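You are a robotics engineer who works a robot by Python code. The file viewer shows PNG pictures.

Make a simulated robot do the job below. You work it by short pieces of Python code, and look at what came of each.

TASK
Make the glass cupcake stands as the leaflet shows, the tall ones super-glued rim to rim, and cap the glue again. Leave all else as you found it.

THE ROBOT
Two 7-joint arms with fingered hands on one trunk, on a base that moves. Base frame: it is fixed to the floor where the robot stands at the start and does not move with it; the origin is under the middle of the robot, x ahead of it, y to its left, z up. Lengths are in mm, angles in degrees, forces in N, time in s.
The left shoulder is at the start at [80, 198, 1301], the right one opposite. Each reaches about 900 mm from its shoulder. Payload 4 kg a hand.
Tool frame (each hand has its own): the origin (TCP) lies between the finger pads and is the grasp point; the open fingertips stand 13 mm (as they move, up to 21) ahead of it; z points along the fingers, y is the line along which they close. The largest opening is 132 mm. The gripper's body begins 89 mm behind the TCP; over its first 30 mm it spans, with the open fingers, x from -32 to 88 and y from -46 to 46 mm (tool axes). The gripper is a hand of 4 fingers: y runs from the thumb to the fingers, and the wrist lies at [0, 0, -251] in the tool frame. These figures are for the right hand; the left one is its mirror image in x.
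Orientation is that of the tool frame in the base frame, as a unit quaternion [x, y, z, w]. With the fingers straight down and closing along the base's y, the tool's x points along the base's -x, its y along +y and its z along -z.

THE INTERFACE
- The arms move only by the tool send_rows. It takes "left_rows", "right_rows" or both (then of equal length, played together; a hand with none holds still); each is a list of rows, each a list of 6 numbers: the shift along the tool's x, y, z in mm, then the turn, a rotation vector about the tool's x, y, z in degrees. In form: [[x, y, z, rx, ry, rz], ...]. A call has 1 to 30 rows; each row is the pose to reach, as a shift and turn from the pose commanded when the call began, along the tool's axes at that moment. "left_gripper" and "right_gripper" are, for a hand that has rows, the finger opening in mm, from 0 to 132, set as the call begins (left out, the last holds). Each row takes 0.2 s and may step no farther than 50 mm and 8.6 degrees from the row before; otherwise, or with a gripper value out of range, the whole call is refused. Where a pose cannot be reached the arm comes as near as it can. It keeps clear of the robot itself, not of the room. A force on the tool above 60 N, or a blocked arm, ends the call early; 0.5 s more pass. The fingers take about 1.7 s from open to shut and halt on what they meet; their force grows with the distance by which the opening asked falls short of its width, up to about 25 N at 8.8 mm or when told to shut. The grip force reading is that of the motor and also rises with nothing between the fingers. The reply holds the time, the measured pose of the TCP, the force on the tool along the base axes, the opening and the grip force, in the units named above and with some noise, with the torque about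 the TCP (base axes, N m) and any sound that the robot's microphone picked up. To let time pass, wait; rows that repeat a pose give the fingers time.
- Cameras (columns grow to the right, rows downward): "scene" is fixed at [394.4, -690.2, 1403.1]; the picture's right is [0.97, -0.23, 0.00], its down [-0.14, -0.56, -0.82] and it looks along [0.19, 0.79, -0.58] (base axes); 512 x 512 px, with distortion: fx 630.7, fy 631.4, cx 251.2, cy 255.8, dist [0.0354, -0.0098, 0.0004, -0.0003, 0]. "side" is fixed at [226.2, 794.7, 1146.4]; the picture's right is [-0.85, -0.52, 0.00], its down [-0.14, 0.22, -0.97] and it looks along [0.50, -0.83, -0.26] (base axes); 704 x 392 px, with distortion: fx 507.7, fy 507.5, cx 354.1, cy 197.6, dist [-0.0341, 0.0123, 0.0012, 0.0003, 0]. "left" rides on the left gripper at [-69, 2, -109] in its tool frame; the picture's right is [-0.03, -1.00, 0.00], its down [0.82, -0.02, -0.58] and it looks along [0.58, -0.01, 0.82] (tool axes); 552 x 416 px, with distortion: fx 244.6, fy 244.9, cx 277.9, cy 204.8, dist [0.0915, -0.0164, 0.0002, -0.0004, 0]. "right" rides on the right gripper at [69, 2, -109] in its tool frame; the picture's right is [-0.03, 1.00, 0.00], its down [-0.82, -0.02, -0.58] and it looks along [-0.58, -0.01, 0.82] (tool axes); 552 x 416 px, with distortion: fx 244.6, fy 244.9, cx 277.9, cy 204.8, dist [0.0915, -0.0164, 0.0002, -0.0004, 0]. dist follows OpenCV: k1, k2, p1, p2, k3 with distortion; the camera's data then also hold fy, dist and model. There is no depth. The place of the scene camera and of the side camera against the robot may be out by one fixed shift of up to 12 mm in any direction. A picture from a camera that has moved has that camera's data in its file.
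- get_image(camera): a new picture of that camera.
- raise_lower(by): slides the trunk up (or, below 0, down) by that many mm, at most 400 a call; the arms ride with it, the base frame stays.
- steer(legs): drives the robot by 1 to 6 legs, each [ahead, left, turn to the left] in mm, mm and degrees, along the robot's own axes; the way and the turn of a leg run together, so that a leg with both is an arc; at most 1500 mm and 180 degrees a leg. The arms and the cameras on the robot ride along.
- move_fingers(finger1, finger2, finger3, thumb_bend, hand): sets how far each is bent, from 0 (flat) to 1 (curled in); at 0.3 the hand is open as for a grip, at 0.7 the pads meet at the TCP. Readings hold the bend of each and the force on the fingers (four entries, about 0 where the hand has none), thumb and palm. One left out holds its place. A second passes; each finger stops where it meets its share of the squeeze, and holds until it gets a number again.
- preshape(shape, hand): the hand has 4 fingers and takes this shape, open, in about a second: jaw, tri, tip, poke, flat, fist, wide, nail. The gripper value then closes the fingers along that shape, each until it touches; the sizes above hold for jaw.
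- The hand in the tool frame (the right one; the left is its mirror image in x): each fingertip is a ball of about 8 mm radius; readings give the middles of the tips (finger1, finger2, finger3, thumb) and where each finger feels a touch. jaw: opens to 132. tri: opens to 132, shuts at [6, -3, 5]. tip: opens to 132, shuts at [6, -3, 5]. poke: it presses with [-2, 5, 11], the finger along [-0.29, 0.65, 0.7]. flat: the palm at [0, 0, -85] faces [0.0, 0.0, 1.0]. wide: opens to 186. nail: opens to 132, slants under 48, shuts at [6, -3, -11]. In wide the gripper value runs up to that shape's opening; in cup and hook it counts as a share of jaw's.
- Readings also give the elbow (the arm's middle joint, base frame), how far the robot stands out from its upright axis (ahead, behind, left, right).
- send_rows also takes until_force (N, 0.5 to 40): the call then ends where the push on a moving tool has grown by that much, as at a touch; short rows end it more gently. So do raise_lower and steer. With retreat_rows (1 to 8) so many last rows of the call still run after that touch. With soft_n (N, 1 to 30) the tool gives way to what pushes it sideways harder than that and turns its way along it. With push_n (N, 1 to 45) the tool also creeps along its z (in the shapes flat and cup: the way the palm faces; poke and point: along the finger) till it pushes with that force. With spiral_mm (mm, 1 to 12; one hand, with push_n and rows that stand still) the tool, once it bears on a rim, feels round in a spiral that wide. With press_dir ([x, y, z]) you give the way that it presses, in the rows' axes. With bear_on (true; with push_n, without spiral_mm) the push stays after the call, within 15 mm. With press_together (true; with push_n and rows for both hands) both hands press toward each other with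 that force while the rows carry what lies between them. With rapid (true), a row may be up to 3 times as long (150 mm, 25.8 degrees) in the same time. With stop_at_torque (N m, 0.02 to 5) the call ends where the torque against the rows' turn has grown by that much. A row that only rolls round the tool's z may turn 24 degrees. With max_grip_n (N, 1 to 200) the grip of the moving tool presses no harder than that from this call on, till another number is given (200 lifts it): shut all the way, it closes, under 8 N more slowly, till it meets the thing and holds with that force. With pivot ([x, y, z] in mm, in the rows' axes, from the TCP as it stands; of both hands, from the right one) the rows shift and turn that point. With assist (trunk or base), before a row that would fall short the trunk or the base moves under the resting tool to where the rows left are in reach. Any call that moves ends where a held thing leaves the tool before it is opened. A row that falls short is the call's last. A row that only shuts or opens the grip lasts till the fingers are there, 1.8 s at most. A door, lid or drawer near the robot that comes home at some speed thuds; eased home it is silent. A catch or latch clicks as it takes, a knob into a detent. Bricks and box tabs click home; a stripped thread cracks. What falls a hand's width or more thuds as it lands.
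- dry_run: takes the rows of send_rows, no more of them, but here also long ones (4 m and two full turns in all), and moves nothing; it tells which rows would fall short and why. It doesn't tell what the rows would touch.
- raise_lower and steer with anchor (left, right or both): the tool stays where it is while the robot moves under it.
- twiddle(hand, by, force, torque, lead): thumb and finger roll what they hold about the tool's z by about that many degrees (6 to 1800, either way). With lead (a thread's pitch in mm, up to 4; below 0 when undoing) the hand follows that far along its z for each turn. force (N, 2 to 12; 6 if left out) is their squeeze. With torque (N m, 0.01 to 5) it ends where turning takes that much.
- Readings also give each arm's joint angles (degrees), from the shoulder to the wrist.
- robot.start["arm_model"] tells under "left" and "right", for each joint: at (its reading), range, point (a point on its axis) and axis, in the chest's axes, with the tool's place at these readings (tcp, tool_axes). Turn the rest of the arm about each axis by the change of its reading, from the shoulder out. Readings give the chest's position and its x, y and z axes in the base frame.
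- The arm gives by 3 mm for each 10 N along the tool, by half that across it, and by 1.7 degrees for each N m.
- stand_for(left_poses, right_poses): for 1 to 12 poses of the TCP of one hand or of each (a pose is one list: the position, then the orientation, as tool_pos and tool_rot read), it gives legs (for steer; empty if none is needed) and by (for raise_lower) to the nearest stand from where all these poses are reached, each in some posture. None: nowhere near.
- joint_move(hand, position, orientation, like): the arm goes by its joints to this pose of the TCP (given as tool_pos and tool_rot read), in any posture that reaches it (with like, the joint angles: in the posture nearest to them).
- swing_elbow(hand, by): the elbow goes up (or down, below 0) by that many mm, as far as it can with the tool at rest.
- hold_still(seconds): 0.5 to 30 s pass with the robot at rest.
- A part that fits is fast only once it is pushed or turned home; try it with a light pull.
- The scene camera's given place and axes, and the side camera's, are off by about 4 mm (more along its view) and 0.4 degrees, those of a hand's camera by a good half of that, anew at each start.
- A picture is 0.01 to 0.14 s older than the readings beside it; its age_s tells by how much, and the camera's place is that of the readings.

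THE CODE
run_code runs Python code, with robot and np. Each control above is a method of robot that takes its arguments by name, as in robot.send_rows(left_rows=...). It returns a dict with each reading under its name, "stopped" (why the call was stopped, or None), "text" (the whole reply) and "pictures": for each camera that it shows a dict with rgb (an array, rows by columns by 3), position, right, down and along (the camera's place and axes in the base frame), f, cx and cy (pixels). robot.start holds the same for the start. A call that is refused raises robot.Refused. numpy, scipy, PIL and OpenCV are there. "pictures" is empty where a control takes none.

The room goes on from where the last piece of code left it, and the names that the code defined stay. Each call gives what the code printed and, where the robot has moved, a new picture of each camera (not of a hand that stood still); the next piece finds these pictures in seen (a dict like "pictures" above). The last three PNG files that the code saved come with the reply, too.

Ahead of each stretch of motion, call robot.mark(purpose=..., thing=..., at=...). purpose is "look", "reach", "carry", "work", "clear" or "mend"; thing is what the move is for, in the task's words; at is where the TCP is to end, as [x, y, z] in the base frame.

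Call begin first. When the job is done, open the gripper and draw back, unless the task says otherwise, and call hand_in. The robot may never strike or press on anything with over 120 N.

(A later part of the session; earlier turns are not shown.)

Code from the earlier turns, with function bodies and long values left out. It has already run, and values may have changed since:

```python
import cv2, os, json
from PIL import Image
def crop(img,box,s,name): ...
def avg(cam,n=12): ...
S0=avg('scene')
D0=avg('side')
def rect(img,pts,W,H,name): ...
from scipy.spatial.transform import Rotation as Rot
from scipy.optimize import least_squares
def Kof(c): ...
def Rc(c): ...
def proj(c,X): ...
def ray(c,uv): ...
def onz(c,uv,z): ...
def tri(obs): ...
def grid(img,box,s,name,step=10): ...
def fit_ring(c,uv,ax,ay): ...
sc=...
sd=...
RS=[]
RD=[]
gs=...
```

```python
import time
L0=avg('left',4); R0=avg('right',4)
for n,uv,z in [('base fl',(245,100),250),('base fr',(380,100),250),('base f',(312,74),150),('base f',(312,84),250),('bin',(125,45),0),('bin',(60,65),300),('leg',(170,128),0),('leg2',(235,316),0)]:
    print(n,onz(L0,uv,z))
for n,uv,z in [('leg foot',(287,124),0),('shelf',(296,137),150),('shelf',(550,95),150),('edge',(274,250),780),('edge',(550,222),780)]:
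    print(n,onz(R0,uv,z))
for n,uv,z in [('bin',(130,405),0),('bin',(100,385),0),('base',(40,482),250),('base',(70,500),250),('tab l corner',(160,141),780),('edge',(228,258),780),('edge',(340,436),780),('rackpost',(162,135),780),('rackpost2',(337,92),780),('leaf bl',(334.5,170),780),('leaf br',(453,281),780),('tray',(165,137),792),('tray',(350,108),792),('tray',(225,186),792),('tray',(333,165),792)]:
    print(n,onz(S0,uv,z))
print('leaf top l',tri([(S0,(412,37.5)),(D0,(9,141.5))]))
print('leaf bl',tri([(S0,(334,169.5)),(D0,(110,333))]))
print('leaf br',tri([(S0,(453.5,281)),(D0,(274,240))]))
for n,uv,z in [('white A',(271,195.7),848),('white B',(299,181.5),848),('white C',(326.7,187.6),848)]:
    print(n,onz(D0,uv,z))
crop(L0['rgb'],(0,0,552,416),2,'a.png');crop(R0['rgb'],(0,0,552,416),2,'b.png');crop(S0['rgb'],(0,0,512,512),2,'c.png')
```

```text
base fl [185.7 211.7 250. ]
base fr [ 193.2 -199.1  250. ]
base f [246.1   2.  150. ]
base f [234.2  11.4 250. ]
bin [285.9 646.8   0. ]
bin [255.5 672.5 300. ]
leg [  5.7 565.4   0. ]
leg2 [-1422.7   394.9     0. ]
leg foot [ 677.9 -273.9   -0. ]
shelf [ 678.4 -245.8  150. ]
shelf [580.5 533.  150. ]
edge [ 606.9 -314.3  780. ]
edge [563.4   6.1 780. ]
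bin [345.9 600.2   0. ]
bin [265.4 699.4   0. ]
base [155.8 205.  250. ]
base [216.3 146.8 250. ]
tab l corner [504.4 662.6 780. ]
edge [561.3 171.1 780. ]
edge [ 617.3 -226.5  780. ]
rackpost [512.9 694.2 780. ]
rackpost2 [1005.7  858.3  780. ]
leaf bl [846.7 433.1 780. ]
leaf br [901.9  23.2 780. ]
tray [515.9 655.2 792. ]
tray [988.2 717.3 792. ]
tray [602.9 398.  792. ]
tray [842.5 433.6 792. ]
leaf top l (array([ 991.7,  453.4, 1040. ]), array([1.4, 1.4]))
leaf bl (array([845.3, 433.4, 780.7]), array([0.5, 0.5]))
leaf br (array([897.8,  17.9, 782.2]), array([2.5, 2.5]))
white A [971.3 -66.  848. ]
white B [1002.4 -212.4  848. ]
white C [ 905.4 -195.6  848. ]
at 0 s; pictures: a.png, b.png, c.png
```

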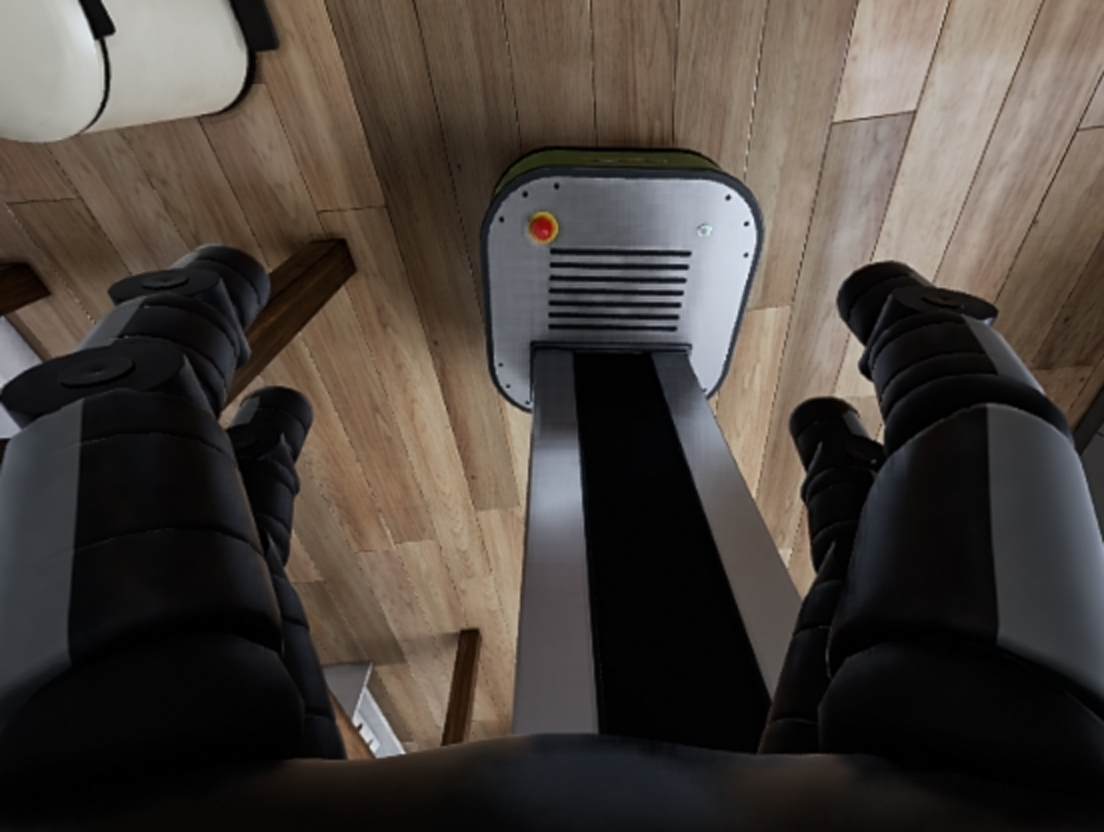

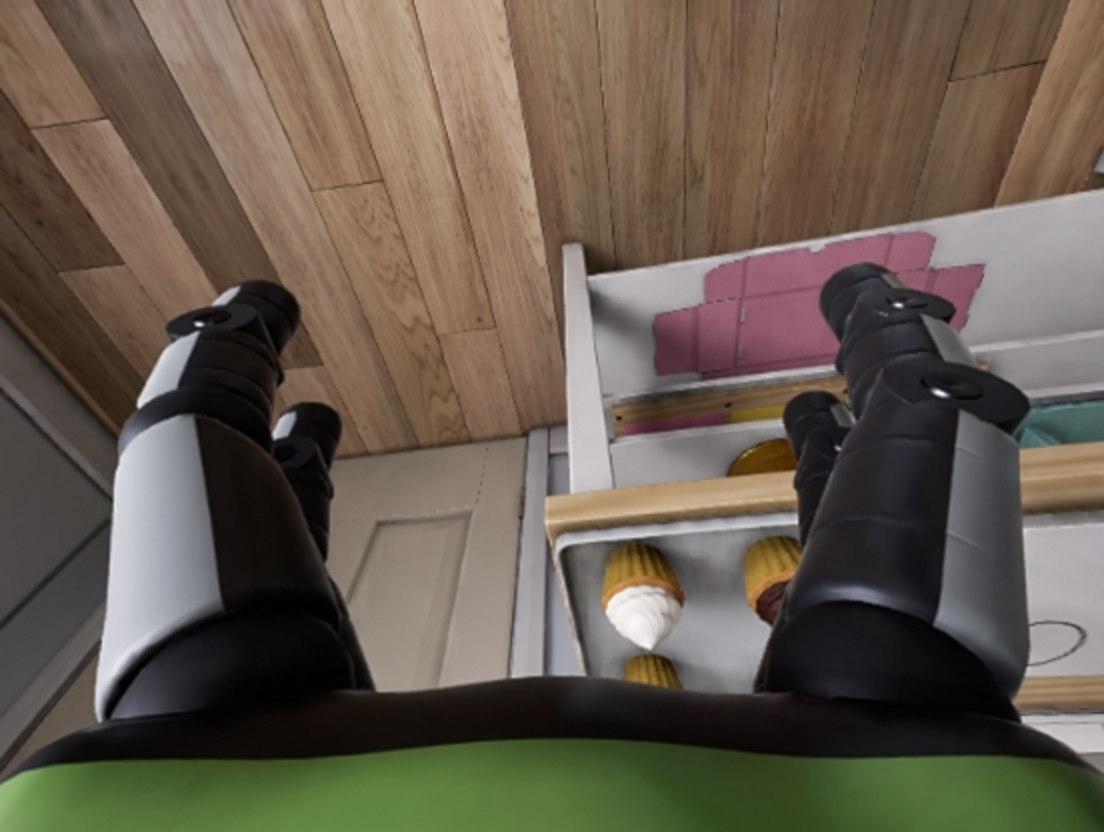

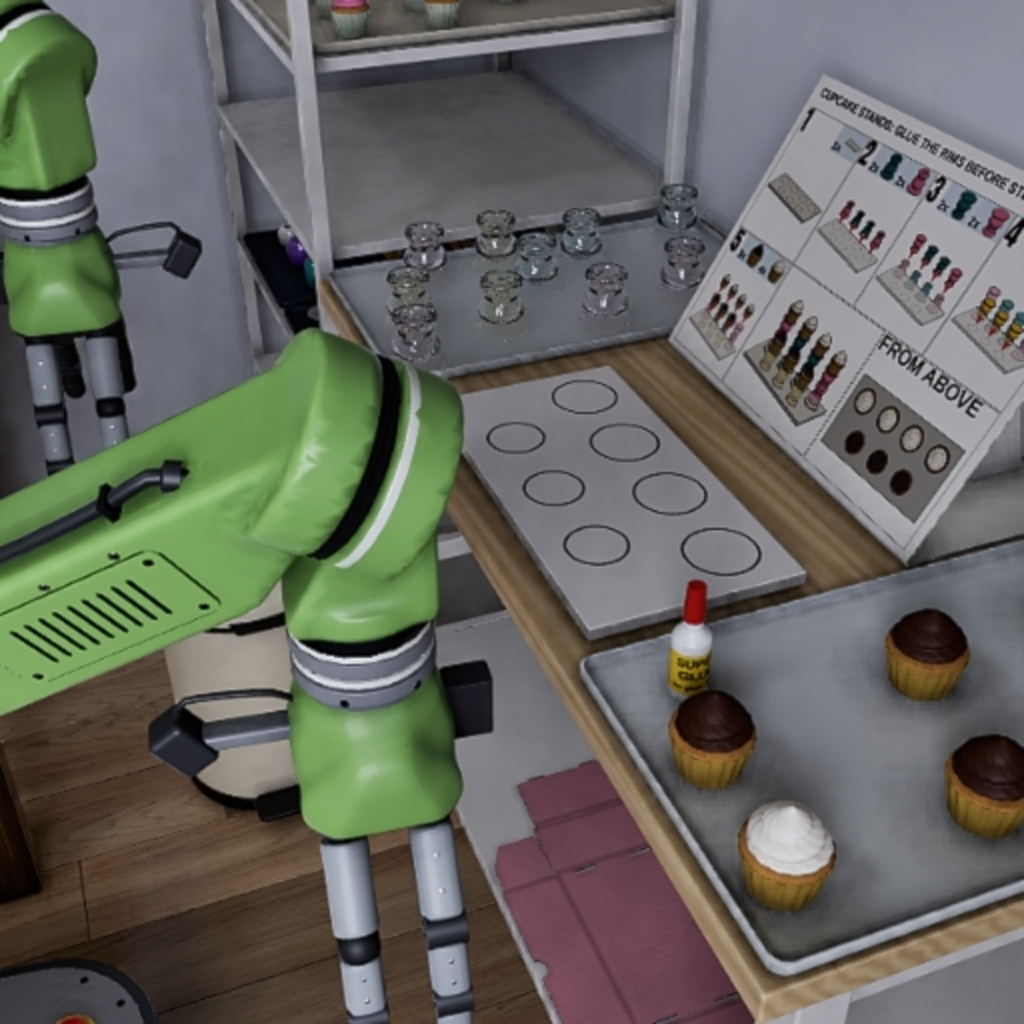

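```python
TH=np.radians(7.27)
U=np.array([np.cos(TH),np.sin(TH),0]);V=np.array([-np.sin(TH),np.cos(TH),0]);Z=np.array([0,0,1.])
RT=np.array([U,V,Z]).T
def W(u,v,z): return RT@np.array([u,v,z],float)
def T(p): return np.array(p,float)@RT
AM=robot.start['arm_model']
def fk(h,q,full=False):
    m=AM[h]; R=np.eye(3); t=np.zeros(3); pts=[]
    for i in range(7):
        a=np.array(m['axis'][i]);a=a/np.linalg.norm(a);p=np.array(m['point'][i])
        pts.append(R@p+t)
        Ri=Rot.from_rotvec(a*np.radians(q[i]-m['at'][i])).as_matrix()
        t=R@(p-Ri@p)+t; R=R@Ri
    P=R@np.array(m['tcp'])+t; Rt=R@np.array(m['tool_axes']).T
    return (P,Rt,np.array(pts)) if full else (P,Rt)
def ik(h,P,Rt,q0,w=0.02):
    rg=np.array(AM[h]['range']); q0=np.clip(q0,rg[:,0]+1,rg[:,1]-1)
    def f(q):
        p,r=fk(h,q)
        return np.r_[p-P,Rot.from_matrix(r@Rt.T).as_rotvec()*300,w*(q-q0)]
    s=least_squares(f,q0,bounds=(rg[:,0],rg[:,1]),max_nfev=60)
    return s.x,np.linalg.norm(s.fun[:3]),np.degrees(np.linalg.norm(s.fun[3:6])/300)
def frame(z,x):
    z=np.array(z,float);z/=np.linalg.norm(z);x=np.array(x,float);x=x-z*(x@z);x/=np.linalg.norm(x)
    return np.array([x,np.cross(z,x),z]).T
def down(h,yaw=0,lean=(0,0)):
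    # table frame; yaw 0: camera on the robot's side, looking away from it; lean: fingers point that many deg toward +u,+v
    x=np.array([np.cos(np.radians(yaw)),np.sin(np.radians(yaw)),0])*(1 if h=='left' else -1)
    R=frame([0,0,-1],x)
    rv=np.radians(np.array([lean[1],-lean[0],0.]))
    return Rot.from_rotvec(rv).as_matrix()@R
qL=np.array([0,-20,60,75,105,160,20.]);qR=np.array(AM['right']['at'])
base=np.array([345,200,1250.])
gl={i+1:T(onz(S0,g,835.7)) for i,g in enumerate(gs)}
for k,p in gl.items():
    print(k,p,*ik('left',p+[0,0,-10]-base,down('left'),qL))
for v in (231.6,141.5,51.6,-38):
    print('L',v,*ik('left',np.array([755,v,838])-base,down('left'),qL))
    print('R',v,*ik('right',np.array([755,v,895])-base,down('right'),qR))
for p in [(637,-234),(632,-331),(817,-214),(780,-329),(955,-188),(967,-338),(873,-309)]:
    print('R',p,*ik('right',np.array([*p,805])-base,down('right'),qR))
for n,uv in [('post1',(162,135)),('post1top',(150,0)),('shelf1 a',(166,124)),('shelf1 b',(333,99)),('shelf2 a',(158,30)),('shelf2 b',(336,10))]:
    d=T(ray(S0,uv)); o=T(S0['position'])
    print(n,[o+d*(v-o[1])/d[1] for v in (610,630,660)])
```

```text
1 [629.1 372.  835.7] [ -7.2 -48.   50.4 114.4 109.9 159.5  27.1] 0.006761021584636724 0.0015648891296175648
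2 [649.6 459.1 835.7] [ 15.2 -47.3  58.  104.9 113.5 155.4   8.4] 0.005435118217983461 0.0009782447695706826
3 [702.9 567.7 835.7] [ 31.3 -30.9  63.2  82.1 116.1 152.4  -5.2] 0.0044067806040228984 0.0007484018254228365
4 [739.7 417.  835.7] [  3.5 -29.9  58.1  88.3 111.2 158.   17.7] 0.002116071770987992 0.0005685757127710522
5 [791.4 571.8 835.7] [ 25.3 -10.4  54.3  69.4 118.4 149.6   3.1] 0.0032994522499997184 0.0005472182201488886
6 [810.4 493.8 835.7] [ 13.9 -11.5  53.2  72.5 116.5 152.   12.6] 0.0029017527946279516 0.0003824564719117069
7 [886.7 541.9 835.7] [ 17.3  10.9  40.4  58.4 124.9 141.5  17.7] 0.00903927549608759 0.0005503736379767748
8 [851.  393.3 835.7] [ -0.6  -2.8  46.4  70.4 117.1 151.2  27.8] 0.005798851741248802 0.00036590491995007284
9 [960.4 425.7 835.7] [  3.   26.4  28.8  49.6 131.3 132.5  38.4] 0.017085041745113924 0.0011000100021518455
10 [1028.3  570.   835.7] [ 15.9  74.1 -11.7  19.1 150.4  97.2  44.5] 3.082183522993103 0.4726176440360626
L 231.6 [-26.7 -16.1  53.6  80.5 105.7 164.   42.4] 0.004101902284548439 0.0006722650381661212
R 231.6 [-34.6 -16.1  75.5  58.6 105.8 164.   50.4] 0.006704031224508334 0.0012486118933033026
L 141.5 [-37.8  -1.2  41.5  77.7 105.7 164.   53.5] 0.009673516797968079 0.0011164887636733894
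R 141.5 [-22.7 -30.   83.7  64.3 105.7 164.   38.4] 0.006928842371177434 0.0011257350889315831
L 51.6 [-46.3  13.6  32.7  67.8 116.8 151.6  73.1] 0.015448494062353149 0.0010163431529296252
R 51.6 [ -8.4 -37.5  86.7  68.8 105.7 164.   24.1] 0.006563107045936644 0.000934201281686645
L -38 [-52.8  31.1  23.3  51.9 129.6 135.1  92.3] 0.023930147289242948 0.0013696703542817957
R -38 [  7.  -37.8  86.8  69.  105.7 164.    8.7] 0.005779923501939835 0.000804016653097717
R (637, -234) [ 48.  -31.1  58.6  84.8 120.6 147.  -17.4] 0.004317002748300726 0.0010298752373801418
R (632, -331) [ 58.1 -14.7  55.6  69.3 124.  142.7 -24.1] 0.0048580878132856225 0.0008533221828104528
R (817, -214) [ 28.9   1.3  44.2  63.6 125.7 140.4   6.9] 0.008622812024099437 0.0004671425972833417
R (780, -329) [ 43.   10.5  40.3  55.1 130.  134.5  -3. ] 0.010934137554913397 0.0006516881146502415
R (955, -188) [ 19.8  35.1  21.8  40.6 138.7 120.6  29. ] 0.027126133586182308 0.0022687708979798197
R (967, -338) [ 32.1  72.8 -12.   18.9 152.3  92.7  30.2] 14.152465972618838 2.137203324450554
R (873, -309) [ 34.8  28.7  27.3  43.9 136.5 124.3  11.8] 0.020739189023053398 0.0015915040955894165
post1 [array([593.7, 610. , 786.3]), array([598. , 630. , 777.1]), array([604.4, 660. , 763.4])]
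post1top [array([ 594.1,  610. , 1082.3]), array([ 598.4,  630. , 1077.5]), array([ 604.9,  660. , 1070.3])]
shelf1 a [array([605.3, 610. , 811.7]), array([609.7, 630. , 802.9]), array([616.5, 660. , 789.7])]
shelf1 b [array([1033.8,  610. ,  812.1]), array([1044.7,  630. ,  803.3]), array([1061. ,  660. ,  790.1])]
shelf2 a [array([ 605.3,  610. , 1021.8]), array([ 609.8,  630. , 1016.2]), array([ 616.5,  660. , 1007.6])]
shelf2 b [array([1023.2,  610. , 1024.9]), array([1033.9,  630. , 1019.3]), array([1050. ,  660. , 1010.8])]
at 0 s; pictures: none, as the robot has not moved
```

```python
from scipy.spatial.transform import Slerp
LAST=dict(robot.start)
CMD={}
def meas(h,r=None):
    r=r or LAST
    return T(r[h+'_tool_pos']), RT.T@Rot.from_quat(r[h+'_tool_rot']).as_matrix()
def sync(h=None):
    for k in ([h] if h else ['left','right']): CMD[k]=meas(k)
sync()
def upd(r):
    LAST.update({k:v for k,v in r.items() if k!='pictures'}); return r
def ang(A,B): return np.degrees(np.linalg.norm(Rot.from_matrix(A.T@B).as_rotvec()))
def lerp(a,b,s):
    rv=Rot.from_matrix(a[1].T@b[1]).as_rotvec()
    return (a[0]+(b[0]-a[0])*s, a[1]@Rot.from_rotvec(rv*s).as_matrix())
def dense(wps,blend=30):
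    wps=[(np.array(p,float),R) for p,R in wps]
    n=len(wps); out=[wps[0]]
    ln=[max(np.linalg.norm(wps[i+1][0]-wps[i][0]),3*ang(wps[i][1],wps[i+1][1]),1e-6) for i in range(n-1)]
    cur=wps[0]
    for i in range(1,n):
        if i<n-1 and blend>0:
            a=lerp(wps[i],wps[i-1],min(0.48,blend/ln[i-1])); b=lerp(wps[i],wps[i+1],min(0.48,blend/ln[i]))
            out+=[lerp(cur,a,s) for s in np.linspace(0,1,25)[1:]]
            out+=[lerp(lerp(a,wps[i],s),lerp(wps[i],b,s),s) for s in np.linspace(0,1,15)[1:]]
            cur=b
        else:
            out+=[lerp(cur,wps[i],s) for s in np.linspace(0,1,25)[1:]]; cur=wps[i]
    return out
def cost(d,v,w):
    return np.r_[0,np.cumsum([max(np.linalg.norm(d[i+1][0]-d[i][0])/v,ang(d[i][1],d[i+1][1])/w,1e-9) for i in range(len(d)-1)])]
def ease(n,ramp=2):
    w=np.array([min(1,(i+1)/(ramp+1),(n-i)/(ramp+1)) for i in range(n)]); return w
def nrows(L,ramp=2):
    n=1
    while ease(n,ramp).sum()<L-1e-6: n+=1
    return n
def sample(d,c,n,ramp=2):
    w=ease(n,ramp); s=np.cumsum(w)/w.sum()*c[-1]; o=[]
    for x in s:
        i=min(max(np.searchsorted(c,x)-1,0),len(d)-2); o.append(lerp(d[i],d[i+1],min(1,(x-c[i])/(c[i+1]-c[i]))))
    return o
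def torows(start,poses):
    return [[float(x) for x in np.r_[start[1].T@(p-start[0]),np.degrees(Rot.from_matrix(start[1].T@R).as_rotvec())]] for p,R in poses]
def plan(left=None,right=None,v=40,w=8,blend=30,ramp=2,nmin=1):
    D={}
    for h,wp in (('left',left),('right',right)):
        if wp is not None:
            d=dense([CMD[h]]+list(wp),blend); D[h]=(d,cost(d,v,w))
    n=max(nmin,max(nrows(c[-1],ramp) for d,c in D.values()))
    return {h:sample(d,c,n,ramp) for h,(d,c) in D.items()}
def status(hs=('left','right')):
    r=LAST
    print('t',r['t'],'stopped:',r['stopped'],[l for l in r['text'].split('\n') if 'sound' in l.lower() or 'heard' in l.lower()])
    for h in hs:
        p,R=meas(h)
        print(' ',h,'pos',p,'err',p-CMD[h][0],'rot err %.2f'%ang(R,CMD[h][1]),'F',T(r[h+'_contact_force']),'w',r[h+'_width'],'gf',r[h+'_gripper_force'],'ff',r[h+'_finger forces'],'\n     q',r[h+'_joint angles'],'elbow',T(r[h+'_elbow']))
def play(P,lg=None,rg=None,quiet=False,**kw):
    n=len(next(iter(P.values()))); k=int(np.ceil(n/30)); cuts=np.linspace(0,n,k+1).round().astype(int)
    for a,b in zip(cuts[:-1],cuts[1:]):
        args={h+'_rows':torows(CMD[h],P[h][a:b]) for h in P}
        if a==0:
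            if lg is not None: args['left_gripper']=float(lg)
            if rg is not None: args['right_gripper']=float(rg)
        r=upd(robot.send_rows(**args,**kw))
        if r['stopped']:
            for h in P: sync(h)
            break
        for h in P: CMD[h]=P[h][b-1]
    if not quiet: status(tuple(P))
    return r
def move(left=None,right=None,lg=None,rg=None,v=40,w=8,blend=30,ramp=2,nmin=1,hold=0,**kw):
    P=plan(left,right,v,w,blend,ramp,nmin)
    for h in P: P[h]+= [P[h][-1]]*hold
    return play(P,lg,rg,**kw)
def dry(left=None,right=None,**kw):
    P=plan(left,right,**kw); n=len(next(iter(P.values())))
    idx=np.unique(np.linspace(0,n-1,min(n,30)).round().astype(int))
    r=robot.dry_run(**{h+'_rows':torows(CMD[h],[P[h][i] for i in idx]) for h in P})
    print(n,'rows:',r['text'])
    return r
def mark(purpose,thing,p): robot.mark(purpose=purpose,thing=thing,at=[float(round(x,1)) for x in W(*p)])
# poses for now, in robot axes (robot not yet turned to the table)
def rel(p,R): return (T(p),RT.T@R)
Lw=[rel([275,160,970],down('left',yaw=-90)),rel([245,200,985],down('left',lean=(12,0)))]
Lw2=[rel([275,160,970],down('left',yaw=90)),rel([245,200,985],down('left',lean=(12,0)))]
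Rw=[rel([200,-380,960],down('right'))]
print(ik('left',np.array([275,160,970-1300]),down('left',yaw=90),np.array(AM['left']['at'])))
print(ik('left',np.array([275,160,970-1300]),down('left',yaw=-90),np.array(AM['left']['at'])))
dry(Lw,Rw); dry(Lw2,Rw)
print('cardboard',tri([(S0,(259,389)),(R0,(466,117))]))
```

```text
(array([ -52.5,  -66. ,   35.9,  144.8,  120.8,  129.4, -172. ]), np.float64(93.62611282963519), np.float64(17.784380336743222))
(array([-10.9, -66. ,  77.5, 109.6, 105.7, 164. , -63.4]), np.float64(21.76698039179415), np.float64(3.0284759847654192))
25 rows: left hand would fall short: row 4, 5, 6, 7, 8, 9, 10, 11, 12, 13, 14, 15, 16, 17, 18, 19, 20, 21, 22 (row 4: joint 2, 6 at its end (1 is at the shoulder); short by 5.0 mm and 4.0 degrees; another posture of the arm reaches the last pose; with assist the robot looks for a place from which the rows are in reach)
right hand would fall short: row 9, 10, 11, 12, 13, 14, 15, 16, 17, 18, 19, 20, 21, 22, 23, 24, 25 (row 9: the arm would meet the robot's body; short by 9.0 mm and 0.0 degrees; the last pose is in reach with the trunk moved by 50.0 mm; with assist the robot looks for a place from which the rows are in reach)
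left fingertips at the last pose, as now bent (base frame): [[227.0, 127.0, 976.0], [262.0, 127.0, 984.0], [262.0, 275.0, 984.0], [227.0, 275.0, 976.0]]
right fingertips at the last pose, as now bent (base frame): [[182.0, -306.0, 956.0], [218.0, -306.0, 956.0], [218.0, -454.0, 956.0], [182.0, -454.0, 956.0]]
25 rows: left hand would fall short: row 4, 5, 6, 7, 8, 9, 10, 11, 12, 13, 14, 15, 16, 17, 18, 19, 20, 21, 22, 23, 24, 25 (row 4: joint 2, 6 at its end (1 is at the shoulder); short by 5.0 mm and 4.0 degrees; another posture of the arm reaches the last pose; with assist the robot looks for a place from which the rows are in reach)
right hand would fall short: row 9, 10, 11, 12, 13, 14, 15, 16, 17, 18, 19, 20, 21, 22, 23, 24, 25 (row 9: the arm would meet the robot's body; short by 9.0 mm and 0.0 degrees; the last pose is in reach with the trunk moved by 50.0 mm; with assist the robot looks for a place from which the rows are in reach)
left fingertips at the last pose, as now bent (base frame): [[227.0, 127.0, 976.0], [262.0, 127.0, 984.0], [262.0, 275.0, 984.0], [227.0, 275.0, 976.0]]
right fingertips at the last pose, as now bent (base frame): [[182.0, -306.0, 956.0], [218.0, -306.0, 956.0], [218.0, -454.0, 956.0], [182.0, -454.0, 956.0]]
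cardboard (array([572.4, 110.9, 476.7]), array([41.7, 41.7]))
at 0 s; pictures: scene, side
```

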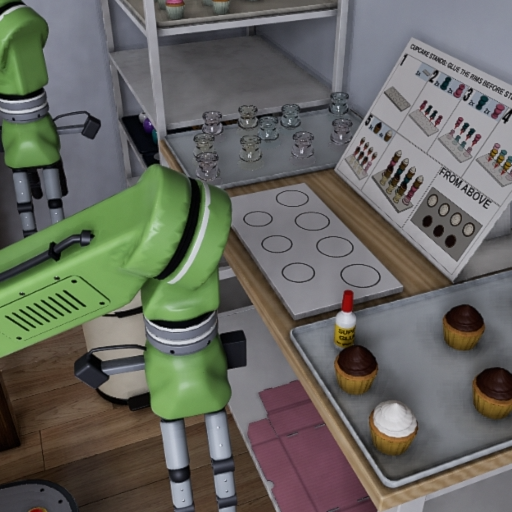

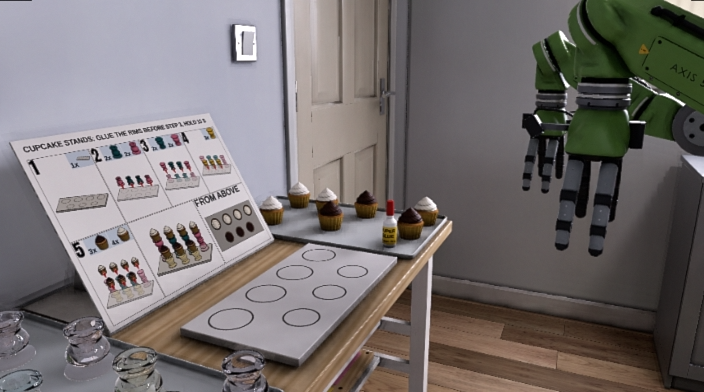

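```python
def ikbest(h,P,R,seeds=None):
    best=None
    for q0 in (seeds or [[0,-20,60,75,105,160,20.],[0,30,30,40,130,130,30.]]):
        q,e,a=ik(h,P,R,np.array(q0,float),w=0.005)
        if best is None or e+5*a<best[1]+5*best[2]: best=(q,e,a)
        if e<0.5 and a<0.1: break
    return best
rs=[150,200,250,300,350,400,450,500,550,600]
for lean in (0,15):
  print('lean',lean,'     ',rs)
  for dz in (-250,-300,-350,-400,-450,-500,-550,-600):
    row=[]
    for r in rs:
        q,e,a=ikbest('left',np.array([79+r,198,dz]),down('left',lean=(lean,0)))
        row.append('%4d'%q[5] if e<1 and a<.3 else '   -')
    print(dz,' '.join(row))
```

```text
lean 0       [150, 200, 250, 300, 350, 400, 450, 500, 550, 600]
-250    -    -    -    -    -    -    -  163  163  153
-300    -    -    -    -    -    -  163  163  159  143
-350    -    -  163  163  163  163  163  159  147  132
-400  160  162  163  163  162  160  154  146  135  120
-450  142  148  151  151  150  146  140  133  123  108
-500  125  131  134  135  134  132  127  120  111    -
-550  111  117  120  121  121  119  115  108   97    -
-600  100  104  108  109  108  106  102   95    -    -
lean 15       [150, 200, 250, 300, 350, 400, 450, 500, 550, 600]
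-250    -    -    -    -    -  163  163  162  155  143
-300    -  163  163  163  163  162  159  153  144  133
-350  135  153  156  156  155  152  147  140  132  123
-400  120  131  137  139  139  136  133  127  121  113
-450  103  113  119  123  123  122  120  116  110  103
-500   91   99  105  109  110  110  108  105   99   92
-550   80   88   93   96   98   98   97   94   88   80
-600   71   77   82   85   87   87   86   82   76   62
at 0 s; pictures: none, as the robot has not moved
```

```python
mark('reach','pink glass',(629,372,830))
upd(robot.raise_lower(by=70)); sync(); status()
print(LAST['chest position'])
Lw=[rel([275,160,1000],down('left',yaw=-90,lean=(6,0))),rel([255,200,990],down('left',lean=(12,0)))]
Rw=[rel([290,-470,950],down('right',yaw=-10)),rel([90,-510,930],down('right',yaw=-20))]
dry(Lw,Rw,blend=100)
print(onz(D0,(655,335),0),onz(D0,(690,385),0))
```

```text
t 1.4 stopped: None []
  left pos [ 309.3   73.5 1017.5] err [0. 0. 0.] rot err 0.00 F [-1.   0.1 -0.1] w 131.8 gf 0.1 ff [0.1, 0.0, 0.0, 0.0, 0.2, 0.0] 
     q [-21.4, -67.5, 90.6, 93.7, 110.0, 159.4, -138.6] elbow [  56.2  211.3 1164.5]
  right pos [ 390.2 -357.2  981.5] err [0. 0. 0.] rot err 0.00 F [ 1.  -0.4 -0.9] w 132.1 gf 0.1 ff [0.1, 0.1, 0.1, 0.1, 0.0, 0.1] 
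     q [16.9, -22.0, 67.5, 72.6, 105.5, 164.3, -1.4] elbow [ 130.1 -239.9 1121.1]
[1.2, 0.1, 1367.4]
25 rows: every row is in reach
left fingertips at the last pose, as now bent (base frame): [[237.0, 127.0, 982.0], [273.0, 127.0, 989.0], [273.0, 275.0, 990.0], [237.0, 275.0, 982.0]]
right fingertips at the last pose, as now bent (base frame): [[99.0, -434.0, 924.0], [132.0, -446.0, 924.0], [82.0, -585.0, 924.0], [48.0, -573.0, 924.0]]
[  120.5 -1555.9     0. ] [   -1.3 -1215.9     0. ]
at 1 s; pictures: scene, right, left, side
```

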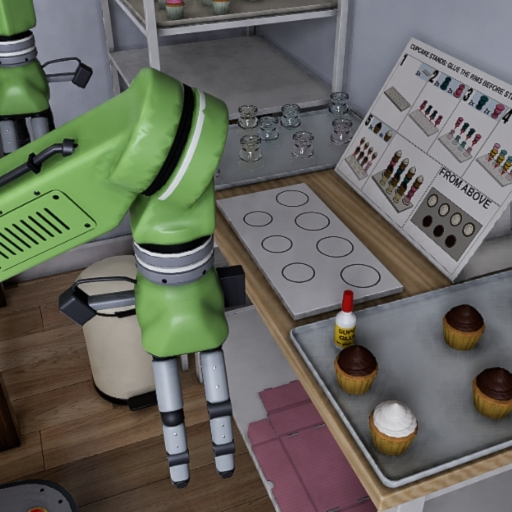

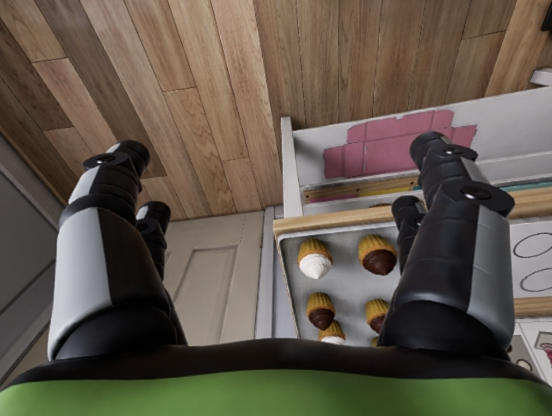

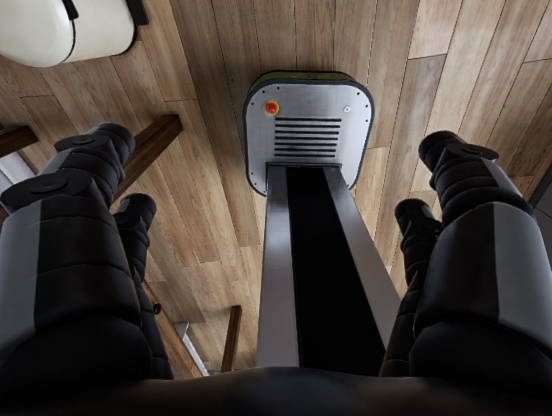

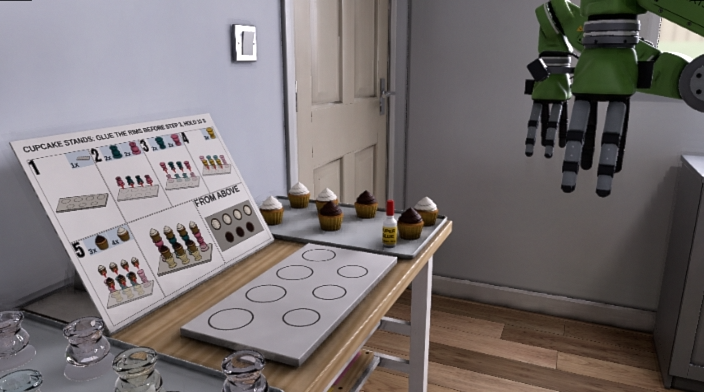

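```python
PICS={'S0':S0,'D0':D0,'R0':R0,'L0':L0,'R1':avg('right',4),'S1':avg('scene',8)}
move(Lw,Rw,blend=100,lg=110)
PICS['L2']=avg('left',4); PICS['S2']=avg('scene',8)
crop(PICS['L2']['rgb'],(0,0,552,416),2.5,'a.png')
```

```text
t 7.1 stopped: None []
  left pos [277.9 167.4 991.2] err [-0.3  1.3  1.2] rot err 0.33 F [-0.6  0.2  0.3] w 108.0 gf 0.1 ff [0.0, 0.1, 0.0, 0.1, 0.0, 0.0] 
     q [1.7, -45.4, 24.4, 147.4, 117.3, 151.4, 25.4] elbow [ -39.5  197.8 1085.7]
  right pos [  22.3 -517.4  929.7] err [-2.4 -0.1 -0.3] rot err 0.26 F [-0.3 -0.8 -0.2] w 132.1 gf 0.0 ff [0.0, 0.0, 0.0, 0.0, 0.0, 0.0] 
     q [88.7, -41.7, 75.0, 73.5, 129.1, 136.1, -29.8] elbow [  52.8 -217.9 1127.7]
at 7 s; pictures: scene, right, left, side, a.png
```

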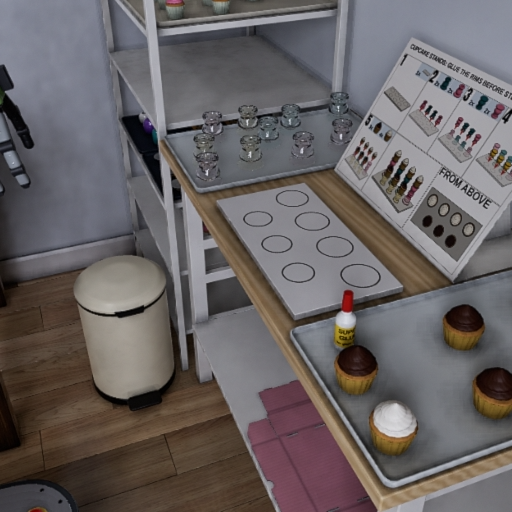

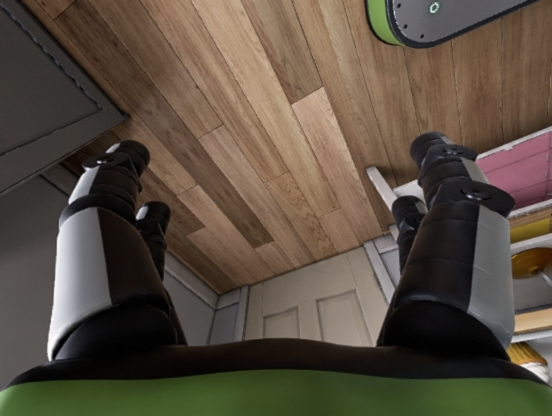

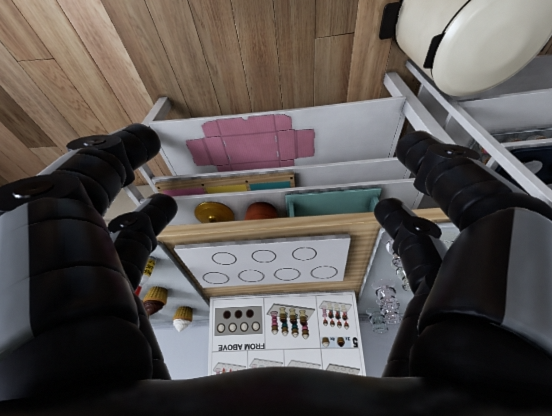

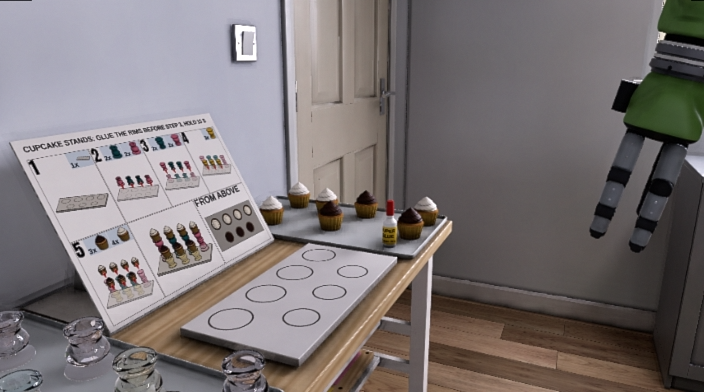

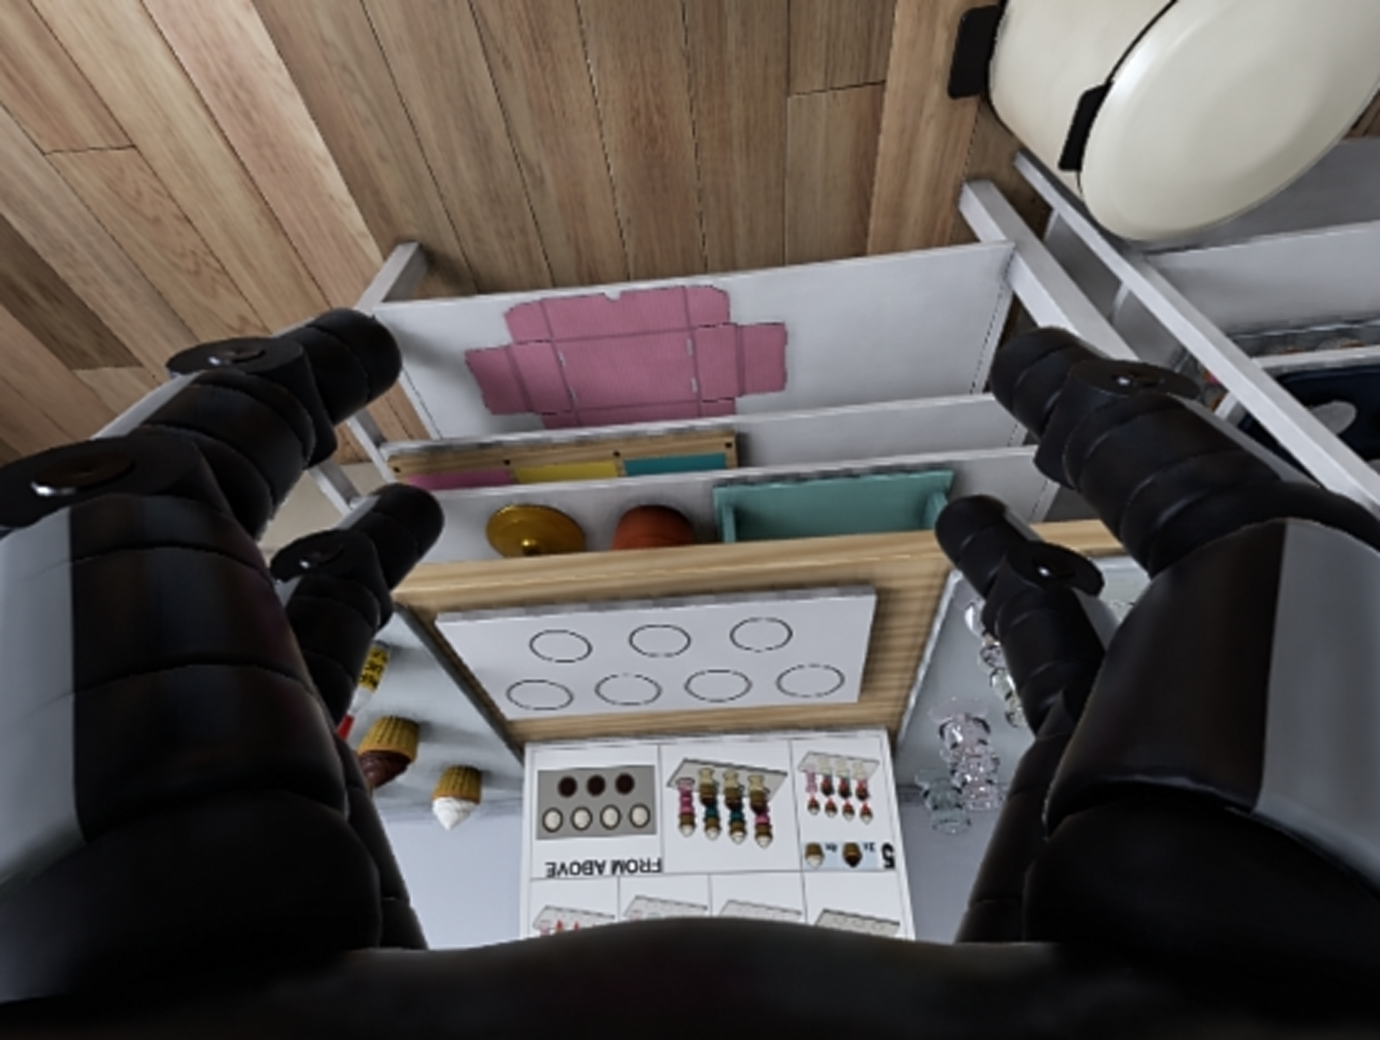

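```python
L2=PICS['L2'];S2=PICS['S2']
def tt(obs):
    X,r=tri(obs); return T(X),r
print('rack foot',T(onz(S2,(185,369),0)),T(onz(L2,(408,63),0)))
print('leg foot',T(onz(S2,(201,381),0)),T(onz(L2,(386,74),0)))
print('shelf corner',tt([(S2,(197,340)),(L2,(406,97))]))
print('pedal',T(onz(S2,(160,400),20)),T(onz(S2,(130,408),20)),T(onz(L2,(380,38),20)),T(onz(L2,(385,5),20)))
print('teal11',T(onz(L2,(380.5,329),836)))
for k,uv in enumerate([(324,272.3),(287.5,274),(251,275.5),(215.7,278),(304.2,253.7),(264,256),(224.2,258.3)]):
    print(T(onz(L2,uv,790)))
grid(L2['rgb'],(340,220,440,345),8,'a.png')
```

```text
rack foot [606.3 632.9   0. ] [601.5 641.9   0. ]
leg foot [637.5 567.7   0. ] [630.6 567.8   0. ]
shelf corner (array([649.7, 600.3, 146.1]), array([11.3, 11.3]))
pedal [501.5 520.8  20. ] [415.2 522.3  20. ] [498.6 510.7  20. ] [409.3 506.4  20. ]
teal11 [1056.8  407.3  836. ]
[766.4 232.3 790. ]
[767.4 140.7 790. ]
[765.9  47.  790. ]
[768.8 -45.8 790. ]
[674.4 185.4 790. ]
[675.3  93.7 790. ]
[675.3   1.1 790. ]
at 7 s; pictures: a.png
```

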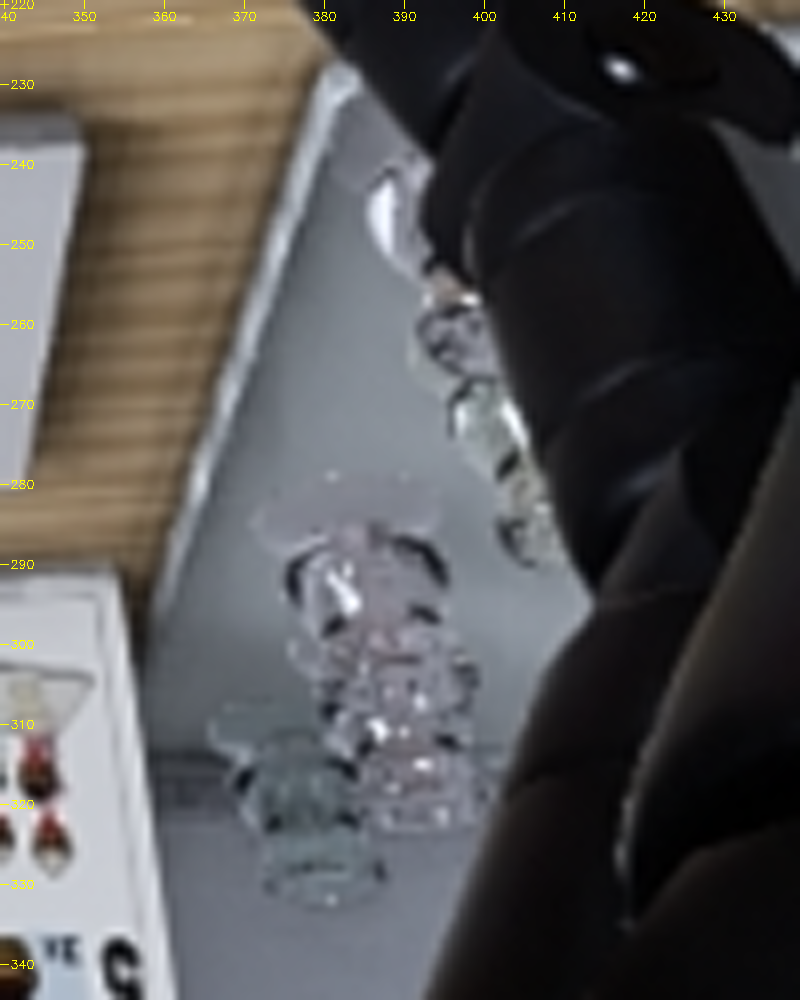

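```python
x0,y0,h0=LAST['robot x, y, heading']; print(x0,y0,h0)
tg=W(345,200,0); dth=7.27-h0
d=Rot.from_euler('z',-(h0+dth/2),degrees=True).apply(tg-np.array([x0,y0,0]))
print(d)
upd(robot.steer(legs=[[float(d[0]),float(d[1]),float(dth)]])); sync(); status()
print(LAST['robot x, y, heading'],T([*LAST['robot x, y, heading'][:2],0]),LAST['chest position'])
PICS['L3']=avg('left',6)
crop(PICS['L3']['rgb'],(130,60,430,360),4.5,'a.png')
```

```text
-1.9 0.2 -0.1
[333.3 221.4   0. ]
t 10.1 stopped: None []
  left pos [596.4 397.3 990.5] err [0. 0. 0.] rot err 0.00 F [-0.1  0.1  0. ] w 108.0 gf 0.1 ff [0.1, 0.0, 0.0, 0.1, 0.0, 0.0] 
     q [1.5, -45.3, 24.3, 147.3, 117.3, 151.4, 25.5] elbow [ 277.9  388.7 1086.1]
  right pos [ 435.4 -315.5  928.9] err [0. 0. 0.] rot err 0.00 F [0.4 0.  0.5] w 132.1 gf 0.0 ff [0.0, 0.0, 0.0, 0.1, 0.1, 0.1] 
     q [88.7, -41.7, 75.0, 73.5, 129.1, 136.1, -29.8] elbow [ 421.9  -11.7 1128.7]
[316.4, 231.7, 7.9] [343.2 189.8   0. ] [315.6, 237.2, 1372.2]
at 10 s; pictures: scene, right, left, side, a.png
```

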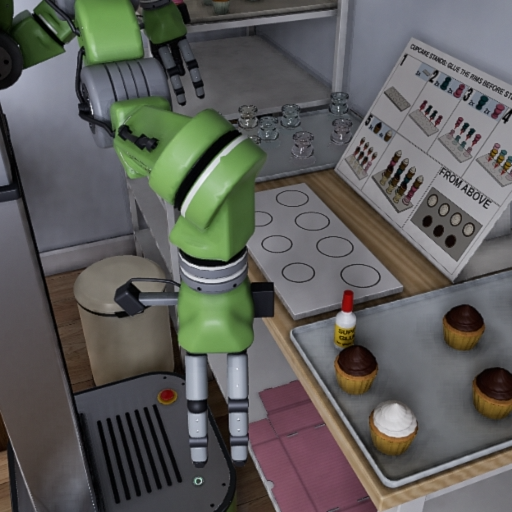

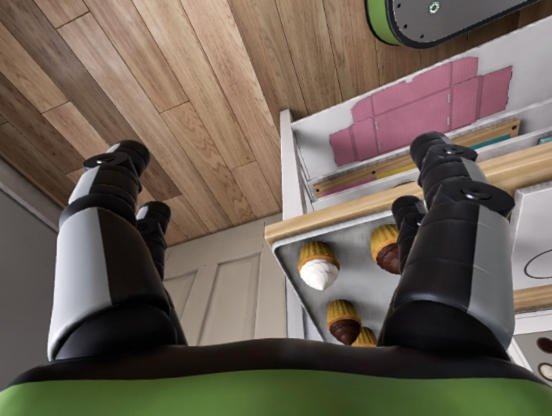

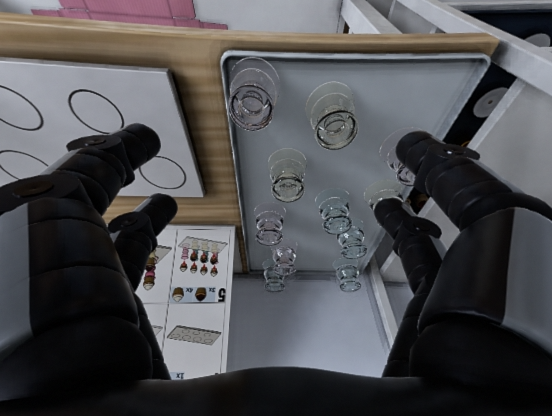

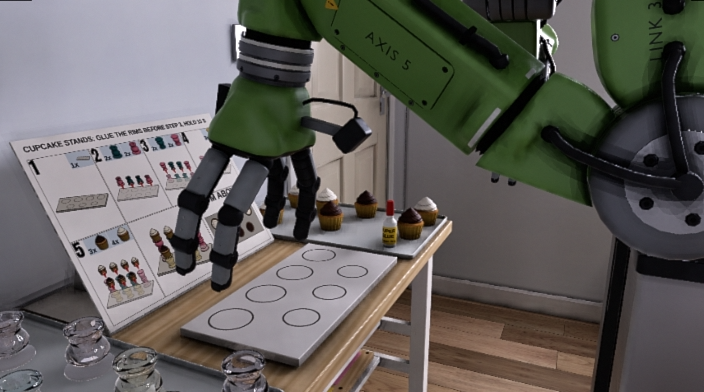

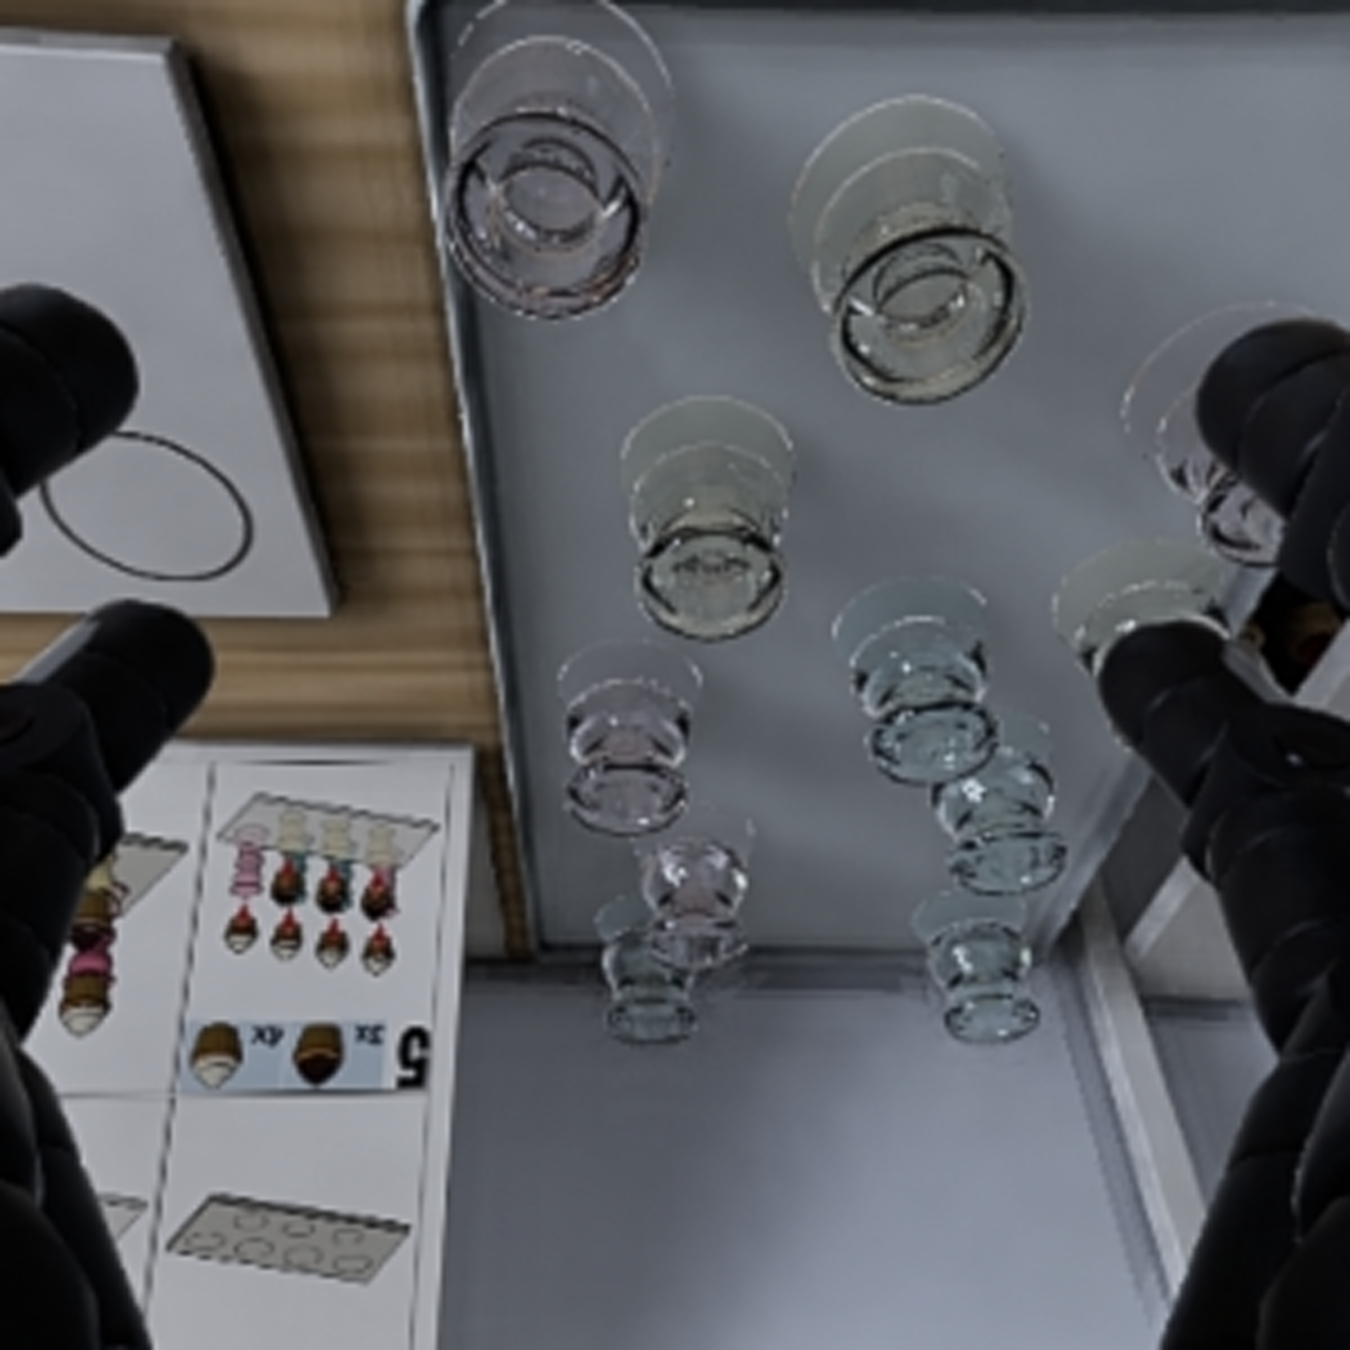

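```python
for i in range(3):
    r=robot.get_image(camera='left'); p=r['pictures']['left']; print(list(r.keys())[:6],np.round(p['position'],2).tolist(),np.round(p['along'],4).tolist())
p,R=meas('left'); print((T(p*0+PICS['L3']['position'])-p)@R)
PICS['D3']=avg('side',8);PICS['S3']=avg('scene',8);PICS['R3']=avg('right',4)
def enh(c,box,s,name,step=10,gam=1.0):
    x0,y0,x1,y1=box; f=c['f32'].copy(); sub=f[y0:y1,x0:x1]
    lo,hi=np.percentile(sub,1),np.percentile(sub,99.5)
    f=np.clip((f-lo)/(hi-lo),0,1)**gam*255
    grid(f.astype(np.uint8),box,s,name,step)
enh(PICS['L3'],(220,45,370,210),8,'a.png')
enh(PICS['L3'],(240,175,380,300),9,'b.png')
enh(D0,(50,305,125,392),12,'c.png',5)
```

```text
['stopped', 'text', 'taken', 'pictures'] [452.7, 456.6, 1082.1] [0.7279, 0.1118, -0.6765]
['stopped', 'text', 'taken', 'pictures'] [452.7, 456.6, 1082.1] [0.7279, 0.1118, -0.6765]
['stopped', 'text', 'taken', 'pictures'] [452.7, 456.6, 1082.1] [0.7279, 0.1118, -0.6765]
[ -68.1    1.3 -108.5]
at 10 s; pictures: a.png, b.png, c.png
```

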